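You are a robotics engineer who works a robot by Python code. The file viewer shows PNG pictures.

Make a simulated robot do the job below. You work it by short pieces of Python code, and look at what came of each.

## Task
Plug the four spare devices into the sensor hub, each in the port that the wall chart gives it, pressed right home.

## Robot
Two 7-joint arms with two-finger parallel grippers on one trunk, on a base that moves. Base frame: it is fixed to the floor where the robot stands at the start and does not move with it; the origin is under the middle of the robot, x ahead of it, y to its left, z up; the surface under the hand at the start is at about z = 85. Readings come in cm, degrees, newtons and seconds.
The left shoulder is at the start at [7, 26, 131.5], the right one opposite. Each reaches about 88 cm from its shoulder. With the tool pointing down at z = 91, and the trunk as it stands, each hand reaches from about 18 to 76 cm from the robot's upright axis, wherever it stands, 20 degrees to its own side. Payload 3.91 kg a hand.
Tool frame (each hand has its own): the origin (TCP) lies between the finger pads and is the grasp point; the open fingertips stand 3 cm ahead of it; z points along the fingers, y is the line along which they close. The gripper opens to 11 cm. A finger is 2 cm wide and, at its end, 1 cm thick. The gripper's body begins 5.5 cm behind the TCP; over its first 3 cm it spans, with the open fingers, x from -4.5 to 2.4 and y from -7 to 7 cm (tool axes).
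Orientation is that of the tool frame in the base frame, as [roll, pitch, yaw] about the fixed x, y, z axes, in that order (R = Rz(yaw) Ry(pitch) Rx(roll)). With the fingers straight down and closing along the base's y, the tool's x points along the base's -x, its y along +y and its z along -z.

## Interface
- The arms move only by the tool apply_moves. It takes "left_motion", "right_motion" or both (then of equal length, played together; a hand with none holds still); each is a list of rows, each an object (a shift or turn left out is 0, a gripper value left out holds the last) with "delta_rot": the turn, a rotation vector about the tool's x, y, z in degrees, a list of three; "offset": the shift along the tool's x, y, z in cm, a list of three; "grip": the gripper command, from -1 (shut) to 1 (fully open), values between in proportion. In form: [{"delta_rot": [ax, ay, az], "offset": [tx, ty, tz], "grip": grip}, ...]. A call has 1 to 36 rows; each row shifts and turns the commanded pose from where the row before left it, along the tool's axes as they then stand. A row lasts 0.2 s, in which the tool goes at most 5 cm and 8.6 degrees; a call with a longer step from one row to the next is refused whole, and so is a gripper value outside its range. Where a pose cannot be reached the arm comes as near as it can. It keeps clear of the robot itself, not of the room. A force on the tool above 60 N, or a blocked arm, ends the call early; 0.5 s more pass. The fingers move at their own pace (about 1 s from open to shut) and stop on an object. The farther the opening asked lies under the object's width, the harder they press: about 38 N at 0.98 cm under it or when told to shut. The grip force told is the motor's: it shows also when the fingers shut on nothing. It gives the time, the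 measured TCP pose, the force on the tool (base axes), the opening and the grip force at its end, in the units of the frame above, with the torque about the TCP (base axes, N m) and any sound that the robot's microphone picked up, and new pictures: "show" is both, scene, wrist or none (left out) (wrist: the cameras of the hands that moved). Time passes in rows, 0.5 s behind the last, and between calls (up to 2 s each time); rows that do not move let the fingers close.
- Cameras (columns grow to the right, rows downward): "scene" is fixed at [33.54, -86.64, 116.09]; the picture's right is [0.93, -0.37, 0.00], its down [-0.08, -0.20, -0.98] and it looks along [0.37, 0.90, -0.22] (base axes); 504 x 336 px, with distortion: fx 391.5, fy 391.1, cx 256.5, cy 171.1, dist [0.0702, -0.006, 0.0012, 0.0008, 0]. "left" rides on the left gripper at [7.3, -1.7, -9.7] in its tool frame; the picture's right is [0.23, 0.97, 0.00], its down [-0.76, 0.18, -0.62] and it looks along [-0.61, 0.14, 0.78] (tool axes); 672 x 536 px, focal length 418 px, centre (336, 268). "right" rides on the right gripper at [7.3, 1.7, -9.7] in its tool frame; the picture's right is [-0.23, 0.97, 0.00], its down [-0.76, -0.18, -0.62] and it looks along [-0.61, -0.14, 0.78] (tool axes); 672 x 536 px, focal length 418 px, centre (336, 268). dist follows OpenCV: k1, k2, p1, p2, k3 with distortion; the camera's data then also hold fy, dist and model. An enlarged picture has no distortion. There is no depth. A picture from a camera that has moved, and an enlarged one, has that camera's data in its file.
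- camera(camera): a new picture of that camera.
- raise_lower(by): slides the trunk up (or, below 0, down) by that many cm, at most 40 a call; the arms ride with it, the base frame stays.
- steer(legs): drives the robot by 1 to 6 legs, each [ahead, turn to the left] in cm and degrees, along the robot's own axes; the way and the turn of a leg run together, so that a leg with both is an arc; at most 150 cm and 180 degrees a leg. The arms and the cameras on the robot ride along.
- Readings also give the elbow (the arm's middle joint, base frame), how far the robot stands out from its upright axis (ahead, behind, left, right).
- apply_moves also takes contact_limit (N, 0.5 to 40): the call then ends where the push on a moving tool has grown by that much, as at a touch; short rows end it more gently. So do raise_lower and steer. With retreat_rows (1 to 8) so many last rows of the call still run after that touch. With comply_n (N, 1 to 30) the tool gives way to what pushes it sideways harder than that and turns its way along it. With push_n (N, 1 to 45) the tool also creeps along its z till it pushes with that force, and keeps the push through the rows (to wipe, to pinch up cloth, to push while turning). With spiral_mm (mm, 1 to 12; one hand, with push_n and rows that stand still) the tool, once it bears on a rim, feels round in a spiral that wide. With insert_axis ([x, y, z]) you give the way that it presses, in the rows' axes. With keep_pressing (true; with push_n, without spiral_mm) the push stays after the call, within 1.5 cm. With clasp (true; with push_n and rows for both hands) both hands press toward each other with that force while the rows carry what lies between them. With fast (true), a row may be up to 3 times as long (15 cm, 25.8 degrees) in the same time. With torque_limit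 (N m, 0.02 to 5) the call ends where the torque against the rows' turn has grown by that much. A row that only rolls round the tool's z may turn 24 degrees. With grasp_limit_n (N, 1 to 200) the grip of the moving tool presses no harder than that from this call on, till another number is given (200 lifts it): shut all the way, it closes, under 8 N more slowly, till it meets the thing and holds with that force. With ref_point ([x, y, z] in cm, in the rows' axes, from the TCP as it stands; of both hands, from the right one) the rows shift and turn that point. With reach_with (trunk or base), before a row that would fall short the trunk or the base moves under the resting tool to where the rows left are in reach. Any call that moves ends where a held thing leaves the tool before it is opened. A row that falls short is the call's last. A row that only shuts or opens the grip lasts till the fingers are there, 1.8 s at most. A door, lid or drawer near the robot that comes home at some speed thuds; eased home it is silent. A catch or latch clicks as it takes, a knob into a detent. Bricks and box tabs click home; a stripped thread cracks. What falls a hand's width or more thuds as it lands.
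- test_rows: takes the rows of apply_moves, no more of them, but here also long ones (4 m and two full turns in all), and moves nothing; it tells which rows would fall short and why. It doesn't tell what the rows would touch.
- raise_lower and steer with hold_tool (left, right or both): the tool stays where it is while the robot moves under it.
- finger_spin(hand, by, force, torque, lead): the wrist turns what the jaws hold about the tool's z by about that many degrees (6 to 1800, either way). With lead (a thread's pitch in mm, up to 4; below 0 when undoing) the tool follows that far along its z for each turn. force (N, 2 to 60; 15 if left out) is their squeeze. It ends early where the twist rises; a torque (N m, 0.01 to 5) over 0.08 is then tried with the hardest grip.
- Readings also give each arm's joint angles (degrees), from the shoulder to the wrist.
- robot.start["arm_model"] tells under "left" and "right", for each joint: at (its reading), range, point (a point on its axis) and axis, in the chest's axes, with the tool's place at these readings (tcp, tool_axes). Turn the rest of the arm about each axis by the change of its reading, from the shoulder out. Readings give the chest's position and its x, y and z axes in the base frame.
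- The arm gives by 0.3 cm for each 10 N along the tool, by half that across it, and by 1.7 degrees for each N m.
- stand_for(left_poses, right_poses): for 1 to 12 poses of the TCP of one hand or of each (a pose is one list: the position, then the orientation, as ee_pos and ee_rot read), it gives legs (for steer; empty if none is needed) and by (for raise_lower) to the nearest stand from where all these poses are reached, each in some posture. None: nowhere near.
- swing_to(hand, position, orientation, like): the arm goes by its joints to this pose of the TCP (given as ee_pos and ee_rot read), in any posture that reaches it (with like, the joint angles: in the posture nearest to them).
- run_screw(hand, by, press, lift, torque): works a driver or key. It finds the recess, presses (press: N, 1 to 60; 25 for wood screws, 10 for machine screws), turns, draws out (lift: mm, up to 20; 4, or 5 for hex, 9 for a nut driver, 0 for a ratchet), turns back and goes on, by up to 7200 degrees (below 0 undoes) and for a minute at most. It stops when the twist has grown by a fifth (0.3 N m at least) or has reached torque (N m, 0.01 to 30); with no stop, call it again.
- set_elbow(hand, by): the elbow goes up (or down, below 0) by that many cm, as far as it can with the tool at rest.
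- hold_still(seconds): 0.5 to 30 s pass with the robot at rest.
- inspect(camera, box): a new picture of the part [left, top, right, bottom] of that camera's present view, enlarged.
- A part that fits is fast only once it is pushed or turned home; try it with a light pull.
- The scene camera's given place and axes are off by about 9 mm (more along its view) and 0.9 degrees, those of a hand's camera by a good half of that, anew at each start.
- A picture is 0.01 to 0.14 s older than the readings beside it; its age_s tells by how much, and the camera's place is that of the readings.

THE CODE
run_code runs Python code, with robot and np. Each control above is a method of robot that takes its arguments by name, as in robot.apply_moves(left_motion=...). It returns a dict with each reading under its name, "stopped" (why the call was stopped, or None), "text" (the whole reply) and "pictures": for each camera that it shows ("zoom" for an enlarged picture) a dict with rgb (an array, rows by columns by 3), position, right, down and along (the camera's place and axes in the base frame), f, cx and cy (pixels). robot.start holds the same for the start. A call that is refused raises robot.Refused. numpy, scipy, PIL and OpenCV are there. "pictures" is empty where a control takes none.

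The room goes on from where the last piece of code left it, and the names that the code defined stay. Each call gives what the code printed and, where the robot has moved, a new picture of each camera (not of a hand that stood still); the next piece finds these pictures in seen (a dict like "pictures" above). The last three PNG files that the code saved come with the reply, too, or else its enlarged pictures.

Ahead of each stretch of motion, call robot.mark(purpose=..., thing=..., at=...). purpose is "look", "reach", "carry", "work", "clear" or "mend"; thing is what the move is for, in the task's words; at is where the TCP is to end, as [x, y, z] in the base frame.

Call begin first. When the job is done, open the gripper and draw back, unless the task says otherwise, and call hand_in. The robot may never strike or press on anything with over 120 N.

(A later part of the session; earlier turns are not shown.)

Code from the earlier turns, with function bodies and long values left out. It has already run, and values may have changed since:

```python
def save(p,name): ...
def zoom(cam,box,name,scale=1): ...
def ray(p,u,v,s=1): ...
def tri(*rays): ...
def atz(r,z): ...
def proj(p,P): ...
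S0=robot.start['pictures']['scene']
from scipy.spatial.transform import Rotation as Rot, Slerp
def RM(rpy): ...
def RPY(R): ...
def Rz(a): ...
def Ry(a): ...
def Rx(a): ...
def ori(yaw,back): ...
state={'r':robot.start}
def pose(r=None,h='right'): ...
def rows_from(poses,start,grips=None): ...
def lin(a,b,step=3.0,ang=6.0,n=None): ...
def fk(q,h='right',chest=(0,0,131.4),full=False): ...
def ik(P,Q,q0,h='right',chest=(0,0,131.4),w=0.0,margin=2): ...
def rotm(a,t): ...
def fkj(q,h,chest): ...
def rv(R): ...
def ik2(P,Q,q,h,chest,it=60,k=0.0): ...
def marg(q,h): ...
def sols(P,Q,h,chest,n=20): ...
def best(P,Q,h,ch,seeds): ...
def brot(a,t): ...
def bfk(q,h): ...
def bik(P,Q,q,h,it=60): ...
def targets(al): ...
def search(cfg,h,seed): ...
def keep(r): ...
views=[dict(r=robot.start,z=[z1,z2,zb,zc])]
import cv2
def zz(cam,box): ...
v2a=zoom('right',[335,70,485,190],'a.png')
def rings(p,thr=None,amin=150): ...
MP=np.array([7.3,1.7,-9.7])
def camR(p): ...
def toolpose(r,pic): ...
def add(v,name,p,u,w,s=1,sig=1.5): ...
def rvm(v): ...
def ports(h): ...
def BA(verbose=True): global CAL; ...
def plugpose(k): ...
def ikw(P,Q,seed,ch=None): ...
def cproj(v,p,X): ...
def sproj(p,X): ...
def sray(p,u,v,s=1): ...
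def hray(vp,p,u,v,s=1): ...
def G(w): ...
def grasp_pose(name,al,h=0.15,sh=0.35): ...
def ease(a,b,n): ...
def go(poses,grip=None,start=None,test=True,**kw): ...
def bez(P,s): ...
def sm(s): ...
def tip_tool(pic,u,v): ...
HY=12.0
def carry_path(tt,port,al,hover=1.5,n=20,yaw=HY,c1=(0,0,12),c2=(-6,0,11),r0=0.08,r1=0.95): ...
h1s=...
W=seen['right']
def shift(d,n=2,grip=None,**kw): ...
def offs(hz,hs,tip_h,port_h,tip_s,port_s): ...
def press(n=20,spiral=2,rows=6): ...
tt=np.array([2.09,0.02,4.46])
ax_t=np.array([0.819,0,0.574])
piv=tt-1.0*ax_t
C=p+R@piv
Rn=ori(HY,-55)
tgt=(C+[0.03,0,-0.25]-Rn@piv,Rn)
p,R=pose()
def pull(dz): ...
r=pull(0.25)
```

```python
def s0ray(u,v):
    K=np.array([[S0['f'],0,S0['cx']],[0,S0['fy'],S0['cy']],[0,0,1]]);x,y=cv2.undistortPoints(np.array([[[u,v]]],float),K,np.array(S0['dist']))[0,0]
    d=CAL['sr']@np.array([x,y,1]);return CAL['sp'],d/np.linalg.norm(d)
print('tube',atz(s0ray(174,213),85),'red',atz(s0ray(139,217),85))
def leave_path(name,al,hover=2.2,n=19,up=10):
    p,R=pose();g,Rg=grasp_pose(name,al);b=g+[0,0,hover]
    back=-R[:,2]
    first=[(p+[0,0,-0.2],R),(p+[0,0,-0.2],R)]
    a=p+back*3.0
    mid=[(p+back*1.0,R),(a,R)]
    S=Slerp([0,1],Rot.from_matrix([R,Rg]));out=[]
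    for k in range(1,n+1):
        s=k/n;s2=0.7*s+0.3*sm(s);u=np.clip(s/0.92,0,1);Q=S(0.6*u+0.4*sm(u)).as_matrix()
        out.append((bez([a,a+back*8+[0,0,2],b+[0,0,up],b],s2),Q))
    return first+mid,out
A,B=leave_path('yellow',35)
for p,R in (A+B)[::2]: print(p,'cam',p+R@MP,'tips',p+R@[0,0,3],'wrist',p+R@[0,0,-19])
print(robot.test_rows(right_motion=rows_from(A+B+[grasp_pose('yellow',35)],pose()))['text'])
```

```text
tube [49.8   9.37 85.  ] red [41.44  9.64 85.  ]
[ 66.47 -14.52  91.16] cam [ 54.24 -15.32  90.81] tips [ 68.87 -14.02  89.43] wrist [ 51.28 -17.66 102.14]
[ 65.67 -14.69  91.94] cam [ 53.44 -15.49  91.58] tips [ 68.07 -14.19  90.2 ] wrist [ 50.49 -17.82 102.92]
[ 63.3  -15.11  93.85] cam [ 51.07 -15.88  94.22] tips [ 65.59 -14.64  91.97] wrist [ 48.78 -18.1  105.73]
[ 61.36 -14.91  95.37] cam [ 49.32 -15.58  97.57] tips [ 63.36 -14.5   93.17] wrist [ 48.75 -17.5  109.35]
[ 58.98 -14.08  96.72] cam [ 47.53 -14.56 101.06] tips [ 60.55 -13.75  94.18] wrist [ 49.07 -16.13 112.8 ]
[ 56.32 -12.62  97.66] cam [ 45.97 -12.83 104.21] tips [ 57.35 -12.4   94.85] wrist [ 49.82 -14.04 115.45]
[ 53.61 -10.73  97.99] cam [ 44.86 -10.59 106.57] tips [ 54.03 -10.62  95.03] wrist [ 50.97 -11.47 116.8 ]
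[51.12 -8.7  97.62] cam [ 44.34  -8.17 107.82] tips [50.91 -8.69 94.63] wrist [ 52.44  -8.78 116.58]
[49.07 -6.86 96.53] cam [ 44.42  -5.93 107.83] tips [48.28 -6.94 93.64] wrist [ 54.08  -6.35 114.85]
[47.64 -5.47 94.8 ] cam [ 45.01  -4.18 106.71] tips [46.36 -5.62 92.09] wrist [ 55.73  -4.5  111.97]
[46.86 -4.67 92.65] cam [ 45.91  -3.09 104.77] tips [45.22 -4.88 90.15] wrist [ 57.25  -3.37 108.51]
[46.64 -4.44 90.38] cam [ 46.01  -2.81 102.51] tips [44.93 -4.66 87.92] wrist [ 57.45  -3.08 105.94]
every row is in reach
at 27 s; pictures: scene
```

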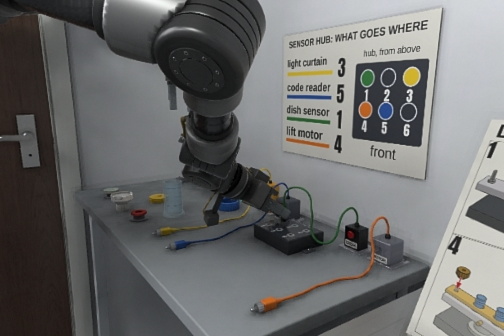

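```python
def release(w=4.0,unload=-0.2,back=3.0):
    p,R=pose();f=lambda v:[float(x) for x in v]
    rows=[{'offset':f(R.T@np.array([0,0,unload]))},{'grip':G(w)},{'offset':[0,0,-back/3]},{'offset':[0,0,-2*back/3]}]
    return keep(robot.apply_moves(right_motion=rows))
def to_plug(name,al,hover=2.2,n=19,up=10,grip=None,lift=2):
    a,R=pose();g,Rg=grasp_pose(name,al);b=g+[0,0,hover];back=-R[:,2]
    S=Slerp([0,1],Rot.from_matrix([R,Rg]));out=[]
    for k in range(1,n+1):
        s=k/n;s2=0.7*s+0.3*sm(s);u=np.clip(s/0.92,0,1);Q=S(0.6*u+0.4*sm(u)).as_matrix()
        out.append((bez([a,a+back*8+[0,0,lift],b+[0,0,up],b],s2),Q))
    return out
p,R=pose()
robot.mark(purpose='clear',thing='dish sensor plug (green)',at=[float(x) for x in p-3*R[:,2]])
r=release()
robot.mark(purpose='reach',thing='light curtain plug (yellow)',at=[float(x) for x in grasp_pose('yellow',35)[0]])
r=go(to_plug('yellow',35))
y1=zoom('right',[255,160,445,312],'a.png');y1s=zoom('scene',[245,170,365,250],'b.png',2)
```

```text
{'stopped': None, 'time': 28.5, 'right_ee_pos': [64.08, -15.06, 93.03], 'right_ee_rot': [-179.4, 55.2, -167.7], 'right_force': [-0.6, 0.0, 0.2], 'right_torque': [0.0, 0.02, 0.0], 'right_width': 3.99, 'right_finger_force': 0.1, 'right_joint angles': [72.0, 47.8, -120.1, 110.2, 11.6, -61.4, 100.3], 'chest position': [1.3, 0.09, 131.54]}
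{'stopped': None, 'time': 32.8, 'right_ee_pos': [46.86, -4.56, 90.37], 'right_ee_rot': [179.7, -35.4, -172.4], 'right_force': [0.6, 0.9, -0.1], 'right_torque': [0.0, 0.0, -0.02], 'right_width': 3.99, 'right_finger_force': 0.1, 'right_joint angles': [82.6, 13.0, -117.6, 77.3, -72.1, 32.6, 158.1], 'chest position': [1.35, 0.14, 131.35]}
at 33 s; pictures: scene, right, a.png, b.png
```

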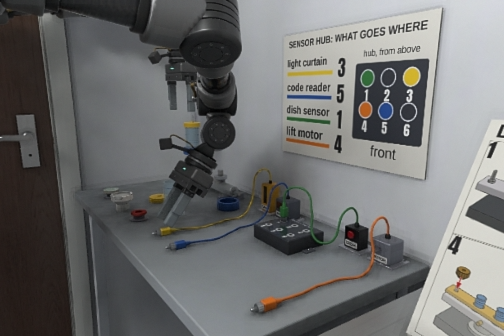

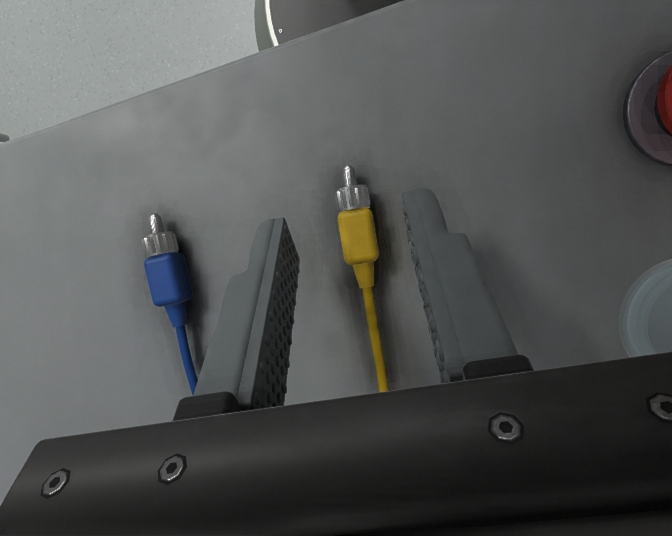

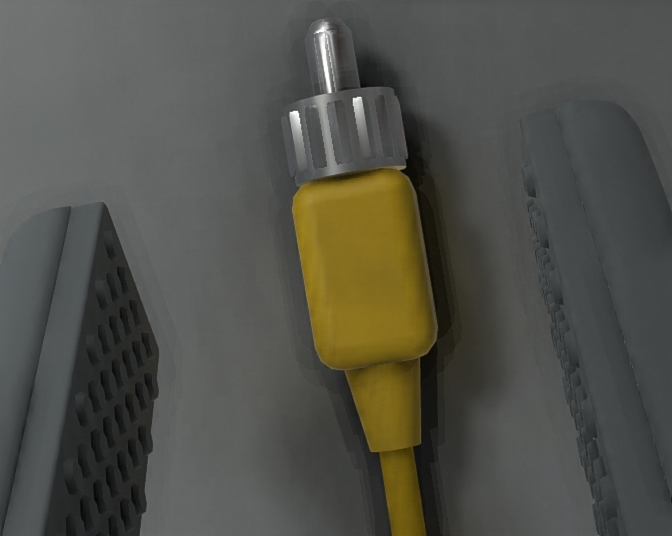

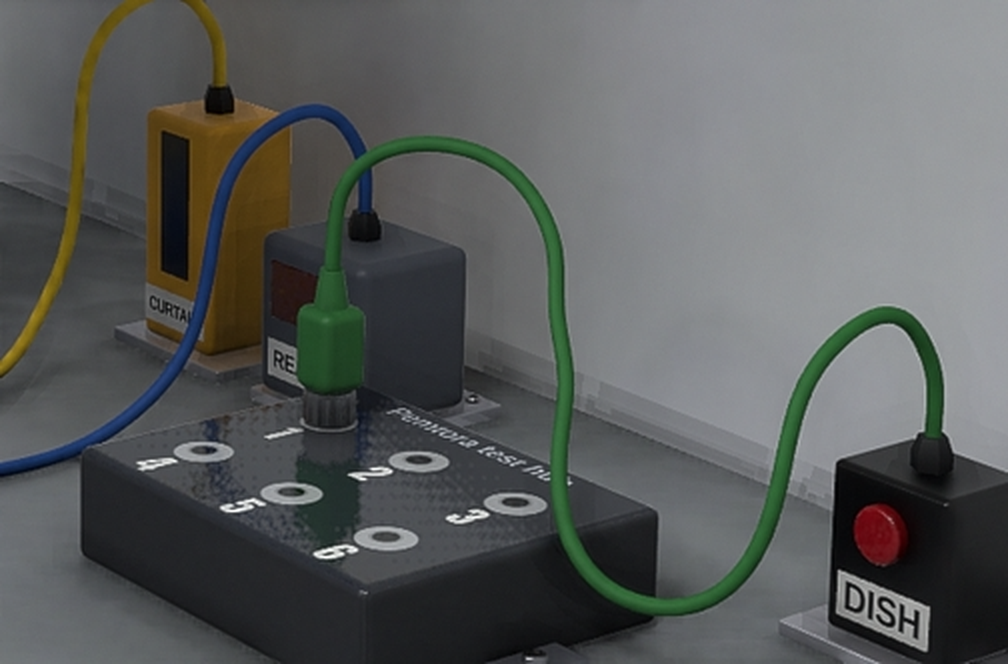

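```python
def update(k,pic,tip,boot):
    vp=toolpose(state['r'],pic);T=atz(hray(vp,pic,*tip),85.72);B=atz(hray(vp,pic,*boot),85.72)
    print(k,'tip',T,'was',CAL['P'][k+'tip'],'boot',B,'was',CAL['P'][k+'boot']);CAL['P'][k+'tip']=T;CAL['P'][k+'boot']=B
    return vp
vp=update('y',y1,(328,18),(396,447));update('b',seen['right'],(154.5,213),(178.5,325))
def grab(name,al,vp,h=0.2):
    g,Rg=grasp_pose(name,al,h=h);print('target',g,RPY(Rg))
    r=go(lin(vp,(g,Rg),n=4),None,start=vp,contact_limit=5)
    if r and not r['stopped']: r=keep(robot.apply_moves(right_motion=[{'grip':-1}]))
    return r
sc=[(732,0),(733,100),(728,170),(712,260),(706,340),(722,420),(770,480),(850,505)]
sc=np.array([np.array(a)+(np.array(b)-a)*t for a,b in zip(sc,sc[1:]) for t in np.linspace(0,1,20)])
for uv in [(258,337),(230,305),(200,265),(175,235),(150,210),(120,192),(88,183)]:
    c=[tri(hray(CAL['vp'][4],W,*uv),sray(h1s,*s_,2)) for s_ in sc];b=min(c,key=lambda x:x[1][0]);print(uv,b[0],round(b[1][0],2))
r=grab('yellow',35,vp)
y2=zoom('right',[270,130,440,266],'a.png');y2s=zoom('scene',[140,205,200,245],'b.png',2)
```

```text
y tip [42.48 -4.83 85.72] was [42.49 -4.97 85.72] boot [47.47 -4.32 85.72] was [47.52 -4.33 85.72]
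b tip [ 43.84 -13.36  85.72] was [ 43.88 -13.46  85.72] boot [ 48.79 -12.68  85.72] was [ 48.84 -12.69  85.73]
(258, 337) [ 72.37 -18.72  95.64] 0.1
(230, 305) [ 71.99 -19.53  94.01] 0.01
(200, 265) [ 71.36 -20.28  92.06] 0.01
(175, 235) [ 70.83 -20.86  90.7 ] 0.0
(150, 210) [ 70.55 -21.52  89.59] 0.0
(120, 192) [ 70.45 -22.45  88.73] 0.01
(88, 183) [ 71.57 -24.05  87.89] 0.0
target [46.64 -4.41 88.23] [ 180.    -35.   -174.17]
{'stopped': None, 'time': 34.0, 'right_ee_pos': [46.61, -4.21, 88.13], 'right_ee_rot': [-180.0, -34.7, -174.5], 'right_force': [0.2, -0.3, -0.4], 'right_torque': [-0.04, -0.02, 0.0], 'right_width': 3.99, 'right_finger_force': 0.0, 'right_joint angles': [80.1, 12.4, -117.5, 75.2, -70.8, 30.7, 159.2], 'chest position': [1.33, 0.12, 131.35]}
{'stopped': None, 'time': 34.7, 'right_ee_pos': [46.63, -4.21, 88.1], 'right_ee_rot': [-180.0, -34.7, -174.5], 'right_force': [-0.9, 0.0, -0.2], 'right_torque': [0.03, 0.01, -0.04], 'right_width': 1.27, 'right_finger_force': 38.2, 'right_joint angles': [80.1, 12.4, -117.6, 75.1, -70.7, 30.7, 159.1], 'chest position': [1.32, 0.13, 131.35]}
at 35 s; pictures: scene, right, a.png, b.png
```

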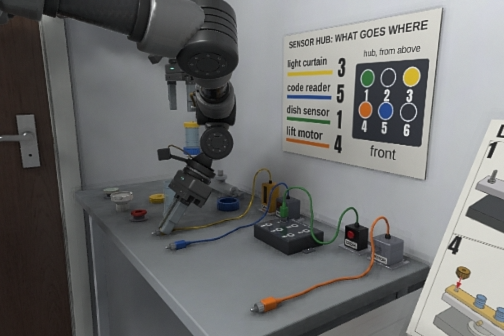

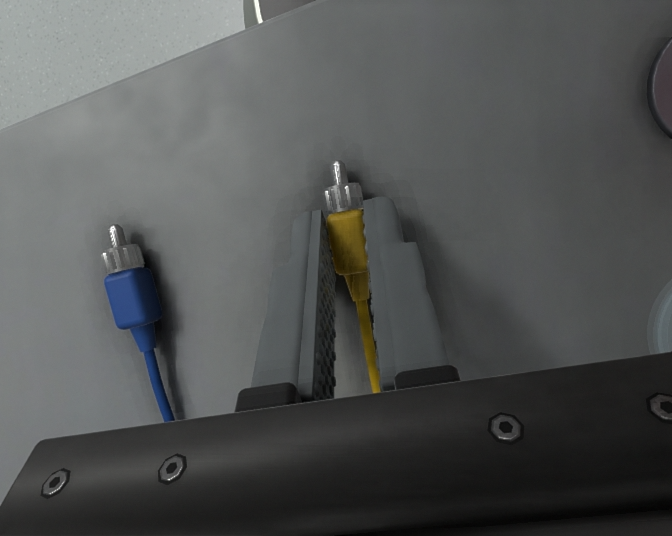

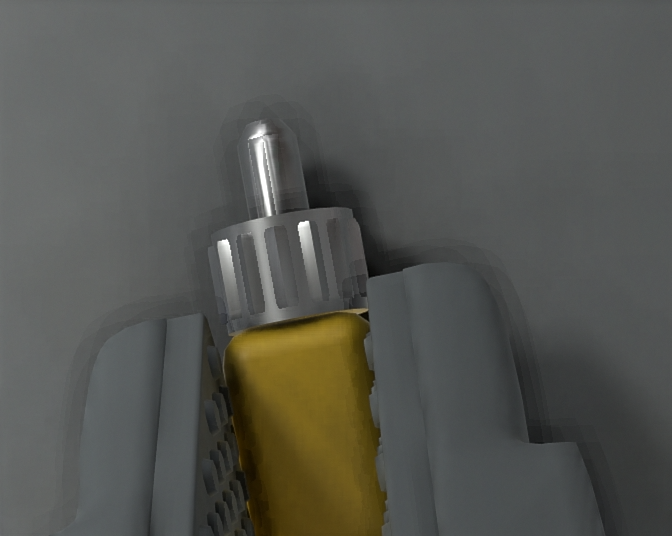

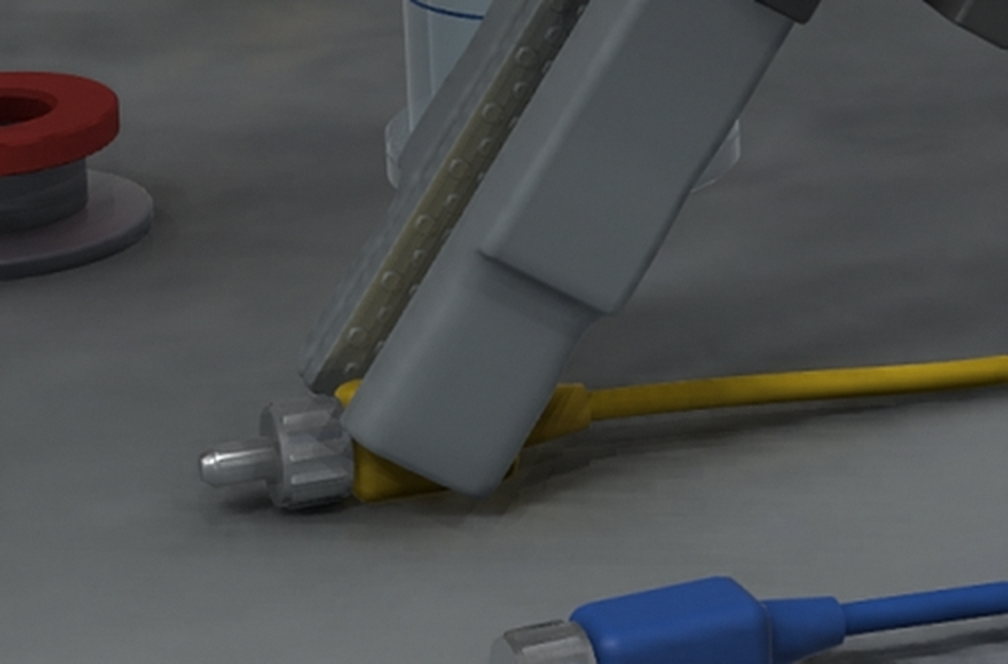

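```python
tt,vp=tip_tool(y2,262,119);print('tip tool',tt);tt[1]=0.02
path=carry_path(tt,'p3',35,hover=0.9,n=24,c1=(2,-6,12),c2=(-13,-3,3),r0=0.06,r1=0.8)
for p,R in path[::2]+path[-1:]: print(p,'tip',p+R@tt,'cam',p+R@MP)
robot.mark(purpose='carry',thing='light curtain plug (yellow) to port 3',at=[float(x) for x in path[-1][0]])
r=go(path,start=vp)
if r:
    h1=zoom('right',[260,100,430,236],'a.png');h1s=zoom('scene',[265,200,340,250],'b.png',2)
```

```text
tip tool [2.   0.05 4.35]
[46.76 -4.57 88.79] tip [42.65 -4.95 86.35] cam [ 46.12  -2.93 100.92]
[47.01 -5.72 90.67] tip [43.12 -6.09 87.88] cam [ 45.33  -4.24 102.72]
[47.45 -7.45 92.76] tip [44.03 -7.77 89.42] cam [ 43.96  -6.26 104.45]
[48.25 -9.69 94.63] tip [45.52 -9.94 90.7 ] cam [ 42.65  -8.88 105.5 ]
[ 49.53 -12.3   95.97] tip [ 47.67 -12.44  91.56] cam [ 41.79 -11.9  105.46]
[ 51.33 -15.04  96.63] tip [ 50.47 -15.04  91.91] cam [ 41.72 -15.03 104.24]
[ 53.65 -17.6   96.61] tip [ 53.8  -17.45  91.83] cam [ 42.65 -17.93 102.02]
[ 56.37 -19.71  96.08] tip [ 57.44 -19.41  91.42] cam [ 44.54 -20.3   99.24]
[ 59.32 -21.16  95.23] tip [ 61.13 -20.74  90.82] cam [ 47.14 -21.92  96.4 ]
[ 62.27 -21.89  94.32] tip [ 64.59 -21.38  90.16] cam [ 50.04 -22.75  94.01]
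[ 64.99 -22.    93.68] tip [ 67.35 -21.48  89.54] cam [ 52.77 -22.86  93.26]
[ 67.13 -21.76  93.18] tip [ 69.49 -21.24  89.04] cam [ 54.91 -22.62  92.76]
[ 67.89 -21.6   93.  ] tip [ 70.25 -21.08  88.87] cam [ 55.67 -22.46  92.59]
TEST: right hand would fall short: row 9 (row 9: joint 5, 7 at its end (1 is at the shoulder); short by 1.5 cm and 6.0 degrees; another posture of the arm reaches the last pose; with reach_with the robot looks for a place from which the rows are in reach)
at 35 s; pictures: scene
```

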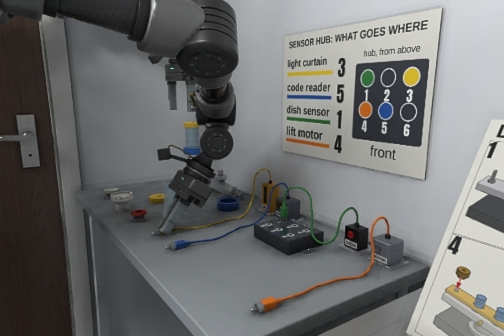

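```python
for c1,c2,r0,r1 in [((6,-6,10),(-11,-3,3),0.06,0.8),((8,-8,10),(-10,-3,3),0.1,0.85),((4,-10,9),(-11,-3,3),0.1,0.85),((8,-3,9),(-10,-3,3),0.06,0.8),((2,-6,12),(-13,-3,3),0.15,0.9)]:
    path=carry_path(tt,'p3',35,hover=0.9,n=24,c1=c1,c2=c2,r0=r0,r1=r1)
    print(c1,c2,r0,r1,robot.test_rows(right_motion=rows_from(path,vp))['text'][:150])
```

```text
(6, -6, 10) (-11, -3, 3) 0.06 0.8 every row is in reach
(8, -8, 10) (-10, -3, 3) 0.1 0.85 every row is in reach
(4, -10, 9) (-11, -3, 3) 0.1 0.85 every row is in reach
(8, -3, 9) (-10, -3, 3) 0.06 0.8 every row is in reach
(2, -6, 12) (-13, -3, 3) 0.15 0.9 every row is in reach
at 35 s; pictures: scene
```

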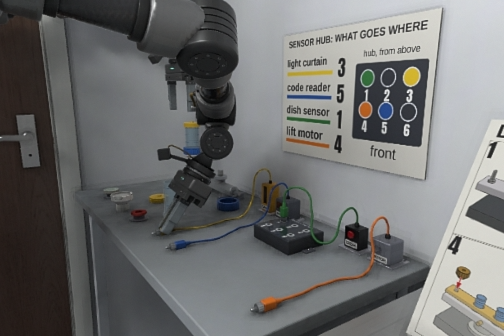

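```python
path=carry_path(tt,'p3',35,hover=0.9,n=24,c1=(5,-8,11),c2=(-11,-3,3),r0=0.1,r1=0.85)
r=go(path,start=vp)
if r:
    h1=zoom('right',[260,100,430,236],'a.png');h1s=zoom('scene',[265,200,340,250],'b.png',2)
```

```text
{'stopped': None, 'time': 39.9, 'right_ee_pos': [68.12, -21.64, 92.87], 'right_ee_rot': [179.8, 54.7, -168.0], 'right_force': [-1.0, -0.4, 0.5], 'right_torque': [0.01, 0.03, 0.02], 'right_width': 1.27, 'right_finger_force': 38.7, 'right_joint angles': [72.3, 54.9, -118.4, 103.5, 8.7, -47.3, 100.3], 'chest position': [1.45, 0.1, 131.74]}
at 40 s; pictures: scene, right, a.png, b.png
```

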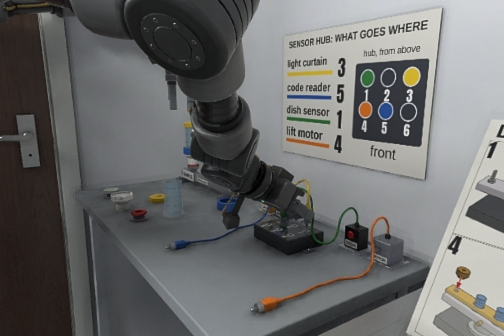

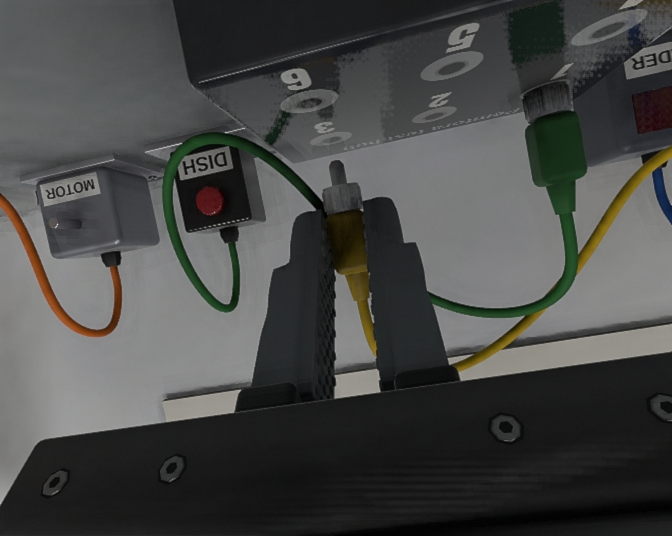

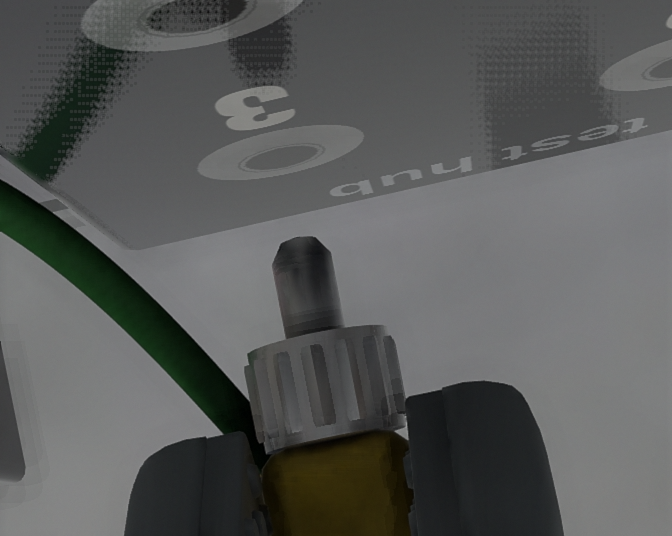

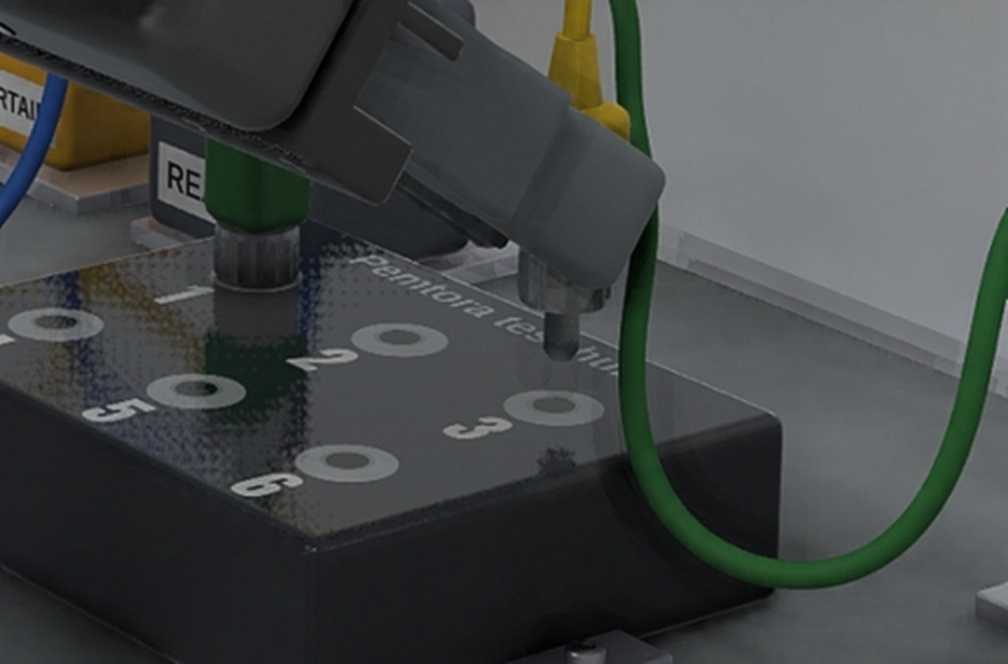

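```python
d=offs(h1,h1s,(300,237),(281,154),(561,360),(555,407))
robot.mark(purpose='work',thing='light curtain plug (yellow): press home in port 3',at=[float(x) for x in pose()[0]+d-[0,0,1.0]])
def seat(d,extra=0.15):
    p,R=pose();f=lambda v:[float(x) for x in R.T@np.array(v)]
    dz=d[2]-extra
    rows=[{'offset':f([d[0]*0.7,d[1]*0.7,dz*0.3])},{'offset':f([d[0]*0.3,d[1]*0.3,dz*0.3])},{'offset':f([0,0,dz*0.25])},{'offset':f([0,0,dz*0.15])}]
    return keep(robot.apply_moves(right_motion=rows,contact_limit=5))
r=seat(d)
h3=zoom('right',[280,115,392,205],'a.png');h3s=zoom('scene',[280,210,340,250],'b.png',2)
```

```text
tip [ 70.39 -21.04  88.71] port [ 70.29 -21.07  87.99] d [-0.1  -0.04 -0.72] [0.03 0.03 0.03 0.03]
{'stopped': None, 'time': 41.1, 'right_ee_pos': [67.98, -21.62, 92.13], 'right_ee_rot': [179.7, 54.9, -168.2], 'right_force': [2.4, 1.7, 0.1], 'right_torque': [0.04, -0.01, 0.03], 'right_width': 1.27, 'right_finger_force': 38.3, 'right_joint angles': [71.1, 54.6, -118.7, 102.6, 10.7, -46.8, 99.2], 'chest position': [1.45, 0.13, 131.74]}
at 41 s; pictures: scene, right, a.png, b.png
```

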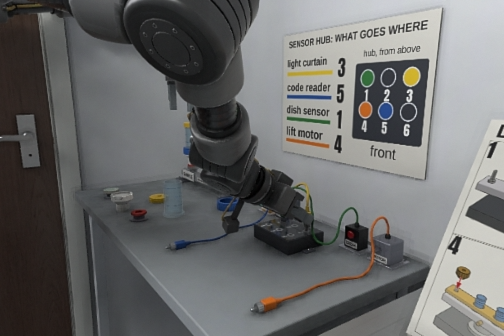

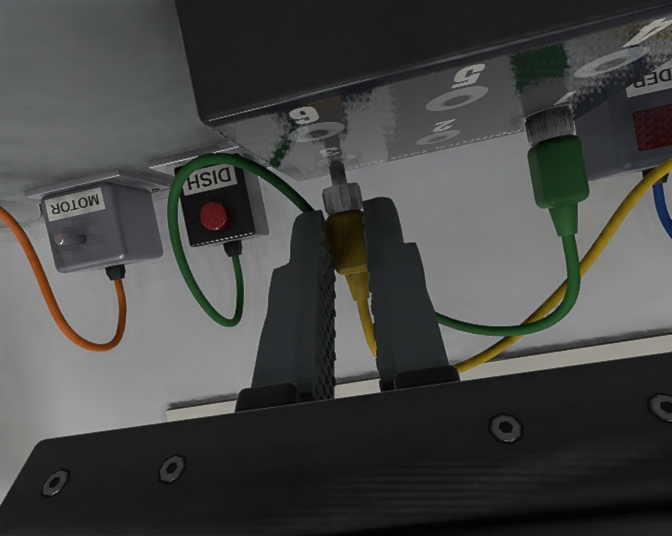

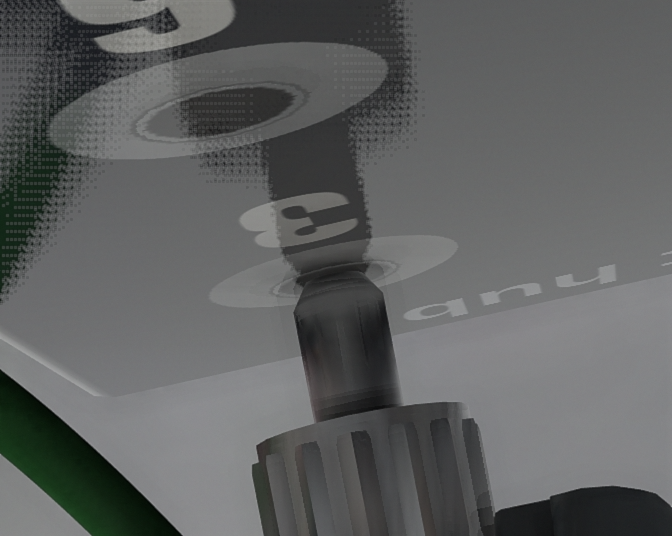

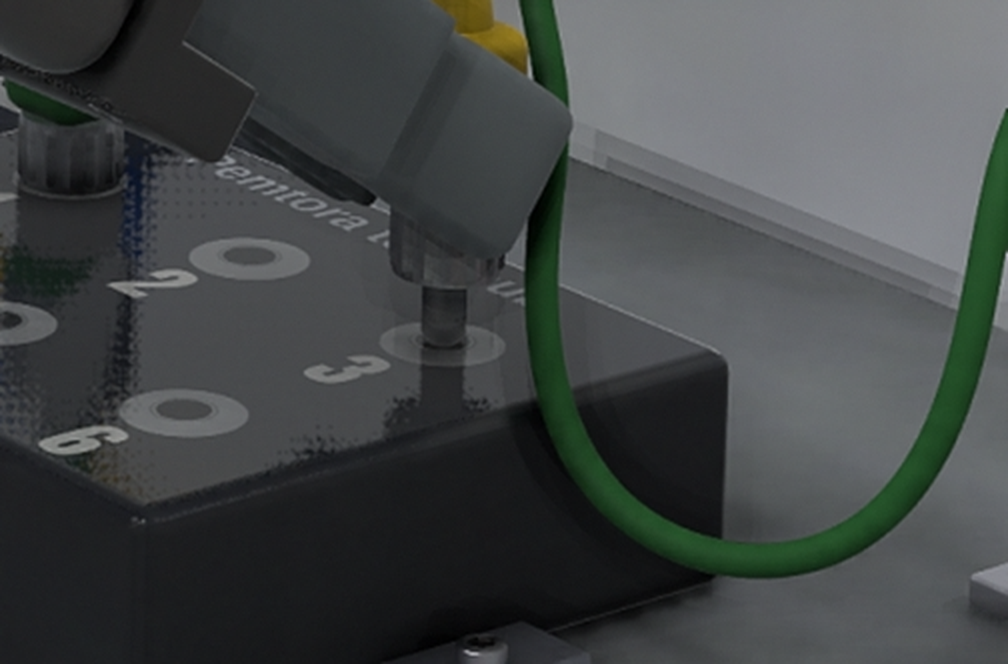

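```python
def tail(r): print([l for l in r['text'].split('\n') if l.startswith(('heard','stopped','the right'))])
def push(total=2.0,n=10,lim=18):
    r=shift([0,0,-total],n,contact_limit=lim);tail(r);p,R=pose();print('collar face',p+R@(tt-ax_t));return r
r=push()
h4=zoom('right',[290,140,402,230],'a.png');h4s=zoom('scene',[280,210,340,250],'b.png',2)
```

```text
{'stopped': "stopped in row 10 (right hand): the force on the tool changed by as much as was asked; the commanded pose now lies on the row's line, as far along as the tool got", 'time': 44.0, 'right_ee_pos': [67.81, -21.55, 91.07], 'right_ee_rot': [179.2, 55.6, -168.3], 'right_force': [-0.8, 2.8, 4.2], 'right_torque': [0.09, -0.05, 0.07], 'right_width': 1.27, 'right_finger_force': 38.0, 'right_joint angles': [68.9, 54.0, -118.5, 100.9, 14.3, -46.0, 97.1], 'chest position': [1.14, 0.22, 131.76]}
['heard: snap', "stopped in row 10 (right hand): the force on the tool changed by as much as was asked; the commanded pose now lies on the row's line, as far along as the tool got"]
collar face [ 70.19 -20.98  87.96]
at 44 s; pictures: scene, right, a.png, b.png
```

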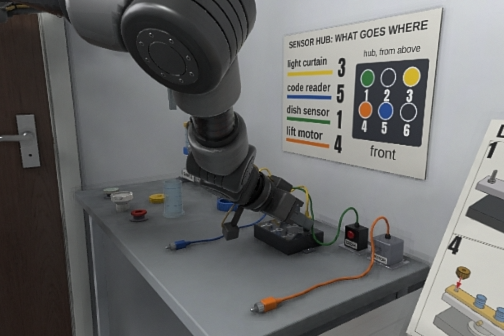

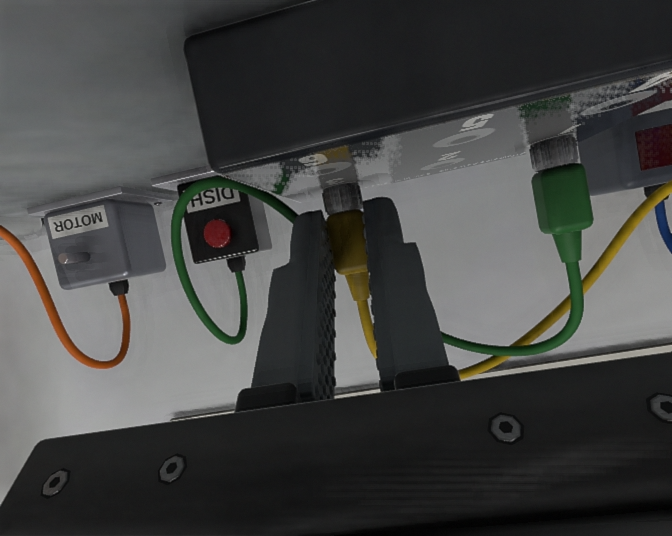

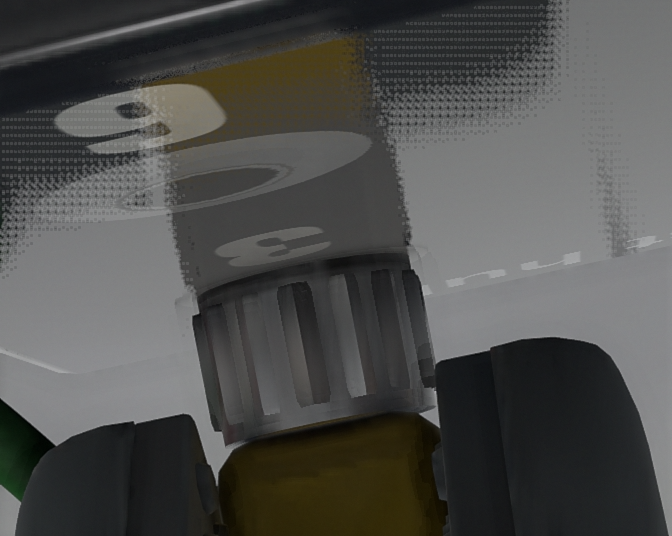

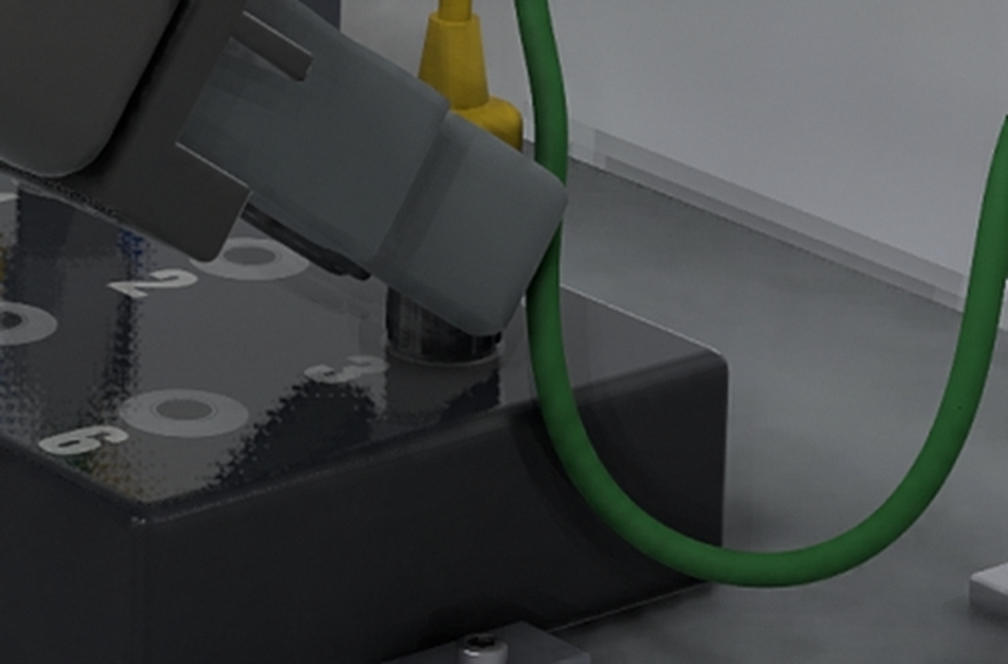

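```python
r=pull(0.42);p,R=pose();print('collar face',p+R@(tt-ax_t))
h6=zoom('right',[290,140,402,230],'b.png')
```

```text
{'stopped': None, 'time': 44.8, 'right_ee_pos': [67.86, -21.52, 91.11], 'right_ee_rot': [179.6, 54.8, -167.9], 'right_force': [1.7, 3.8, -5.2], 'right_torque': [0.13, 0.05, 0.08], 'right_width': 1.27, 'right_finger_force': 38.6, 'right_joint angles': [69.3, 54.2, -118.0, 101.5, 12.0, -46.4, 98.1], 'chest position': [1.4, 0.19, 131.73]}
collar face [ 70.2  -20.97  87.97]
at 45 s; pictures: scene, b.png
```

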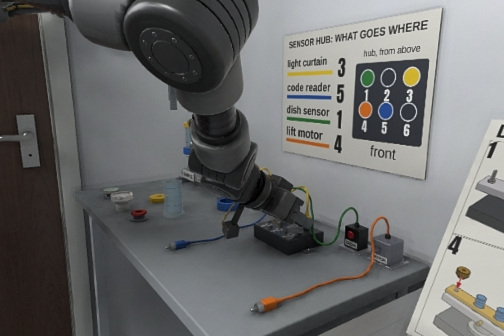

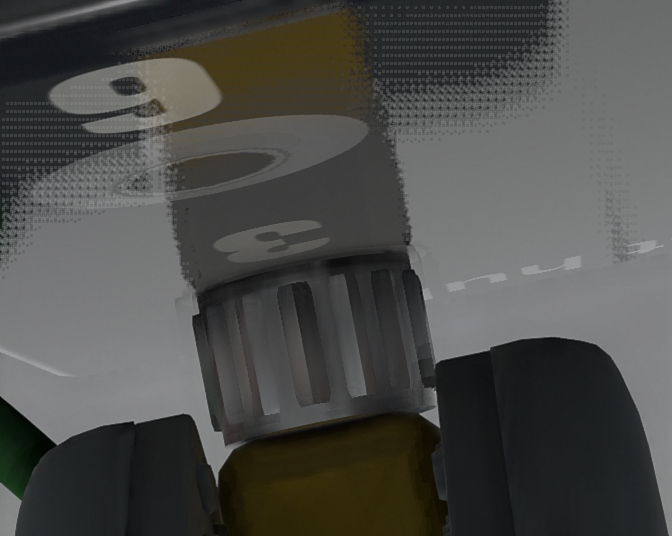

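```python
p,R=pose()
robot.mark(purpose='clear',thing='light curtain plug (yellow)',at=[float(x) for x in p-3*R[:,2]])
r=release(w=3.4)
for al in (35,33,31):
    path=to_plug('orange',al,up=8)
    print(al,robot.test_rows(right_motion=rows_from(path+[grasp_pose('orange',al)],pose()))['text'][:200])
for p,R in path[::2]: print(p,'cam',p+R@MP,'tips',p+R@[0,0,3],'wrist',p+R@[0,0,-19])
```

```text
{'stopped': None, 'time': 46.3, 'right_ee_pos': [65.17, -22.17, 93.01], 'right_ee_rot': [179.6, 54.8, -168.4], 'right_force': [-0.2, -0.5, 0.5], 'right_torque': [0.0, -0.01, 0.01], 'right_width': 3.37, 'right_finger_force': 0.1, 'right_joint angles': [69.6, 57.7, -117.7, 108.9, 13.6, -50.6, 95.1], 'chest position': [1.34, 0.18, 131.74]}
35 every row is in reach
33 every row is in reach
31 every row is in reach
[ 64.43 -22.39  93.75] cam [ 52.2  -23.22  94.08] tips [ 66.73 -21.9   91.89] wrist [ 49.88 -25.5  105.57]
[ 62.8  -23.36  95.2 ] cam [ 50.74 -24.1   97.28] tips [ 64.81 -22.93  93.02] wrist [ 50.06 -26.08 109.03]
[ 61.09 -25.1   96.4 ] cam [ 49.56 -25.68 100.53] tips [ 62.7  -24.76  93.89] wrist [ 50.9  -27.29 112.28]
[ 59.45 -27.53  97.13] cam [ 48.92 -27.86 103.4 ] tips [ 60.55 -27.28  94.35] wrist [ 52.47 -29.08 114.73]
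[ 57.98 -30.38  97.27] cam [ 48.91 -30.38 105.52] tips [ 58.5  -30.25  94.32] wrist [ 54.66 -31.23 115.96]
[ 56.77 -33.27  96.77] cam [ 49.52 -32.89 106.65] tips [ 56.7  -33.25  93.77] wrist [ 57.22 -33.43 115.76]
[ 55.88 -35.81  95.68] cam [ 50.6  -35.03 106.71] tips [ 55.25 -35.88  92.74] wrist [ 59.87 -35.33 114.25]
[ 55.3  -37.68  94.12] cam [ 51.91 -36.54 105.84] tips [ 54.19 -37.83  91.33] wrist [ 62.29 -36.68 111.75]
[ 55.   -38.73  92.29] cam [ 53.19 -37.29 104.33] tips [ 53.54 -38.95  89.68] wrist [ 64.26 -37.36 108.82]
[ 54.92 -39.03  90.44] cam [ 53.43 -37.54 102.51] tips [ 53.4  -39.26  87.87] wrist [ 64.6  -37.59 106.72]
at 46 s; pictures: scene, right
```

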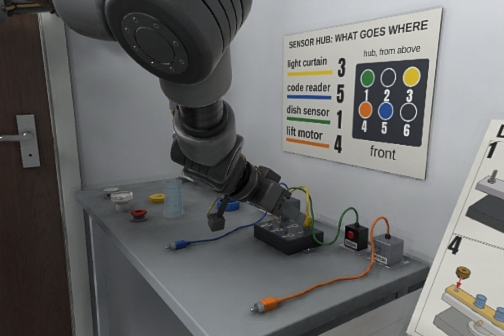

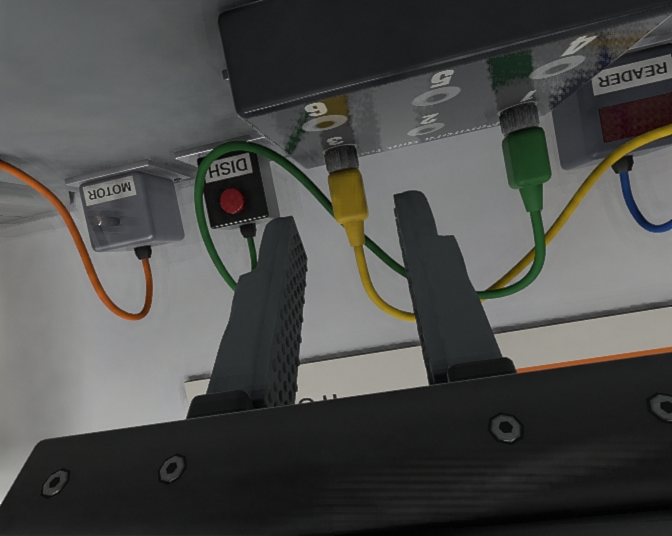

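```python
Rv1=views[1]['r']['pictures'].get('right') or v2a
Wf=dict(f=418.4,cx=336,cy=268)
print('card bottom left',tri(hray(CAL['vp'][0],Wf,263,221),hray(CAL['vp'][1],Wf,93,131)))
o,d1=hray(CAL['vp'][0],Wf,263,221);_,d2=hray(CAL['vp'][0],Wf,295,403);n=np.cross(d1,d2)
for uv in [(408,335),(450,235),(497,120)]:
    so,sd=s0ray(*uv);print(uv,so+sd*((o-so)@n)/(sd@n))
for al in (35,33):
    g,Rg=grasp_pose('orange',al);print(ikw(g,Rg,[85,35,-138,60,-72,36,110]))
```

```text
card bottom left (array([ 67.45, -51.3 ,  85.52]), [0.05607180061656078, 0.056071800616556956])
(408, 335) [ 67.54 -51.4   85.28]
(450, 235) [ 74.69 -50.03  96.98]
(497, 120) [ 82.89 -48.23 111.38]
(array([  81.59,   33.83, -140.53,   50.16,  -76.6 ,   41.42,  105.21]), np.float64(6.4707350075965735), array([[ 12.57, -16.38, 131.41],
       [ 14.22, -23.42, 131.41],
       [ 24.76, -27.45, 130.03],
       [ 49.66, -35.07, 124.28],
       [ 67.39, -32.17, 109.28],
       [ 65.92, -37.4 , 103.74],
       [ 62.79, -37.86,  99.24]]))
(array([  83.19,   36.6 , -138.58,   55.4 ,  -74.26,   37.56,  108.97]), np.float64(8.422164442850146), array([[ 12.57, -16.38, 131.41],
       [ 14.22, -23.42, 131.41],
       [ 24.59, -27.95, 130.33],
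       [ 49.29, -36.68, 125.35],
       [ 66.64, -32.77, 110.14],
       [ 65.27, -37.5 , 104.14],
       [ 62.3 , -37.94,  99.53]]))
at 46 s; pictures: none, as the robot has not moved
```

```python
AL=34
robot.mark(purpose='reach',thing='lift motor plug (orange)',at=[float(x) for x in grasp_pose('orange',AL)[0]])
r=go(to_plug('orange',AL,up=8),G(4.0))
y1=zoom('right',[255,160,445,312],'a.png');y1s=zoom('scene',[235,165,355,245],'b.png',2)
```

```text
{'stopped': None, 'time': 50.5, 'right_ee_pos': [55.34, -39.21, 90.42], 'right_ee_rot': [179.9, -33.8, -171.6], 'right_force': [0.2, 0.1, -0.5], 'right_torque': [-0.01, 0.02, 0.01], 'right_width': 3.98, 'right_finger_force': 0.1, 'right_joint angles': [84.3, 36.9, -135.6, 53.9, -80.5, 36.7, 105.0], 'chest position': [1.32, 0.08, 131.5]}
at 50 s; pictures: scene, right, a.png, b.png
```

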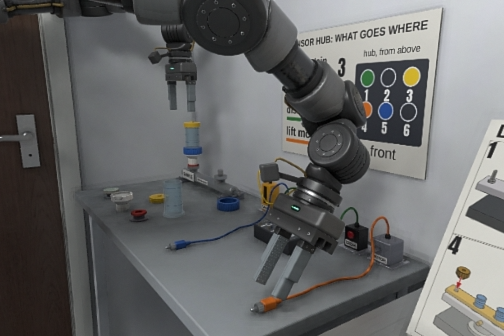

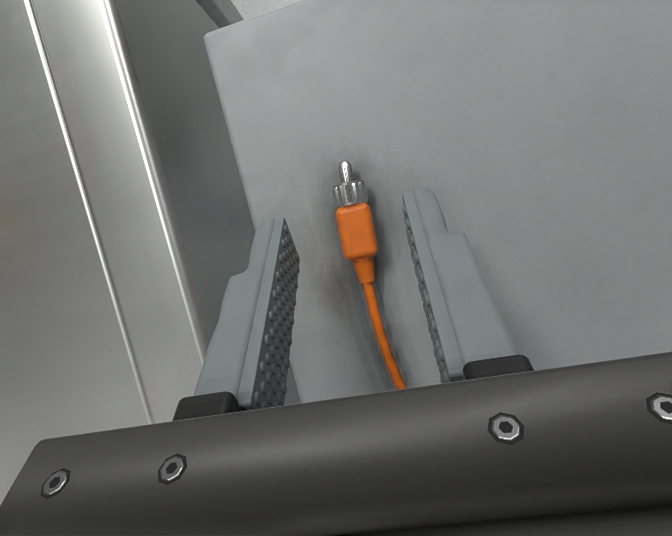

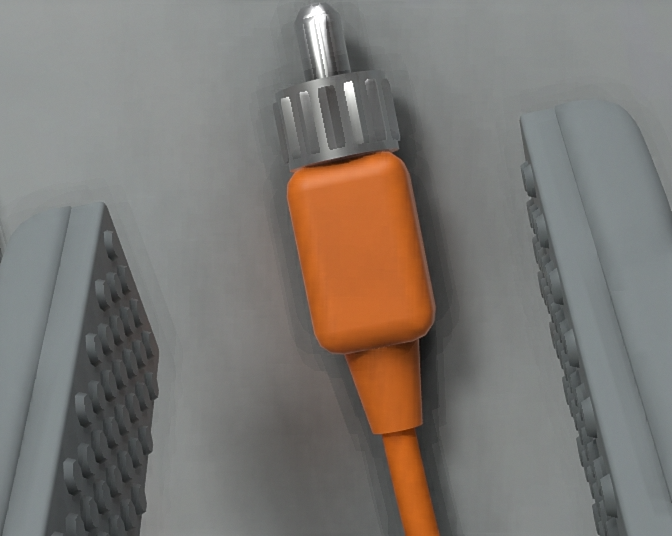

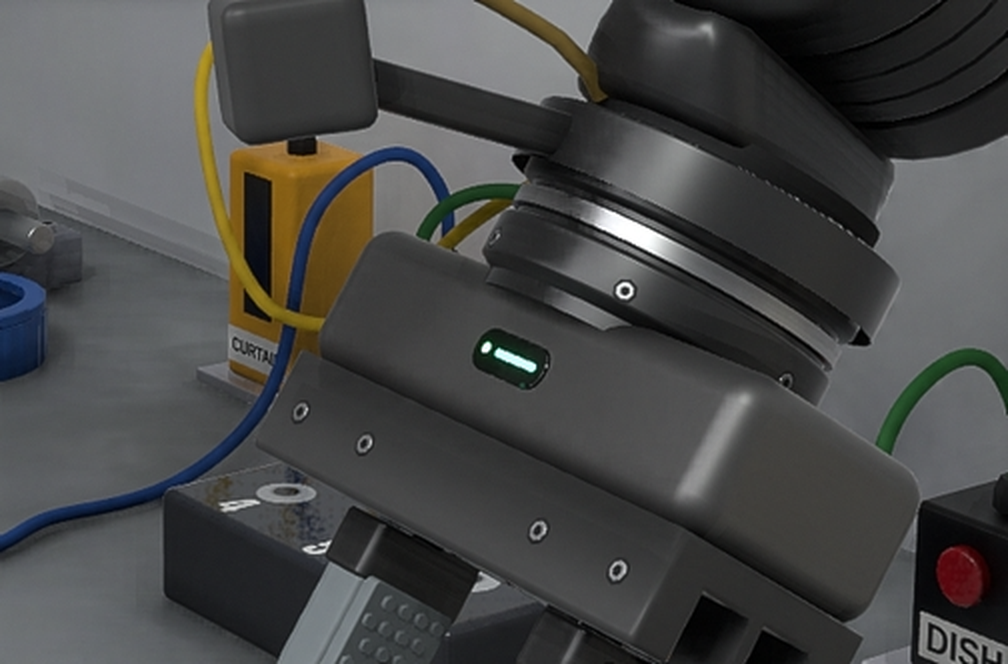

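```python
vp=update('o',y1,(316,2),(398,430))
r=grab('orange',AL,vp)
y2=zoom('right',[270,130,440,266],'a.png');y2s=zoom('scene',[240,280,300,320],'b.png',2)
```

```text
o tip [ 50.95 -39.61  85.72] was [ 51.   -39.62  85.71] boot [ 55.92 -38.87  85.72] was [ 56.01 -38.87  85.72]
target [ 55.04 -39.    88.25] [-180.    -34.   -171.43]
{'stopped': None, 'time': 51.7, 'right_ee_pos': [54.99, -38.96, 88.15], 'right_ee_rot': [-179.6, -34.2, -171.8], 'right_force': [0.1, 0.5, 0.6], 'right_torque': [-0.01, -0.01, 0.0], 'right_width': 3.98, 'right_finger_force': 0.1, 'right_joint angles': [80.9, 35.2, -135.7, 50.6, -78.7, 37.1, 105.0], 'chest position': [1.32, 0.08, 131.5]}
{'stopped': None, 'time': 52.4, 'right_ee_pos': [55.01, -38.95, 88.12], 'right_ee_rot': [-179.6, -34.1, -171.3], 'right_force': [0.1, -0.5, 0.4], 'right_torque': [-0.01, 0.0, 0.02], 'right_width': 1.26, 'right_finger_force': 37.8, 'right_joint angles': [80.9, 35.0, -135.8, 50.6, -78.7, 37.0, 104.7], 'chest position': [1.31, 0.09, 131.5]}
at 52 s; pictures: scene, right, a.png, b.png
```

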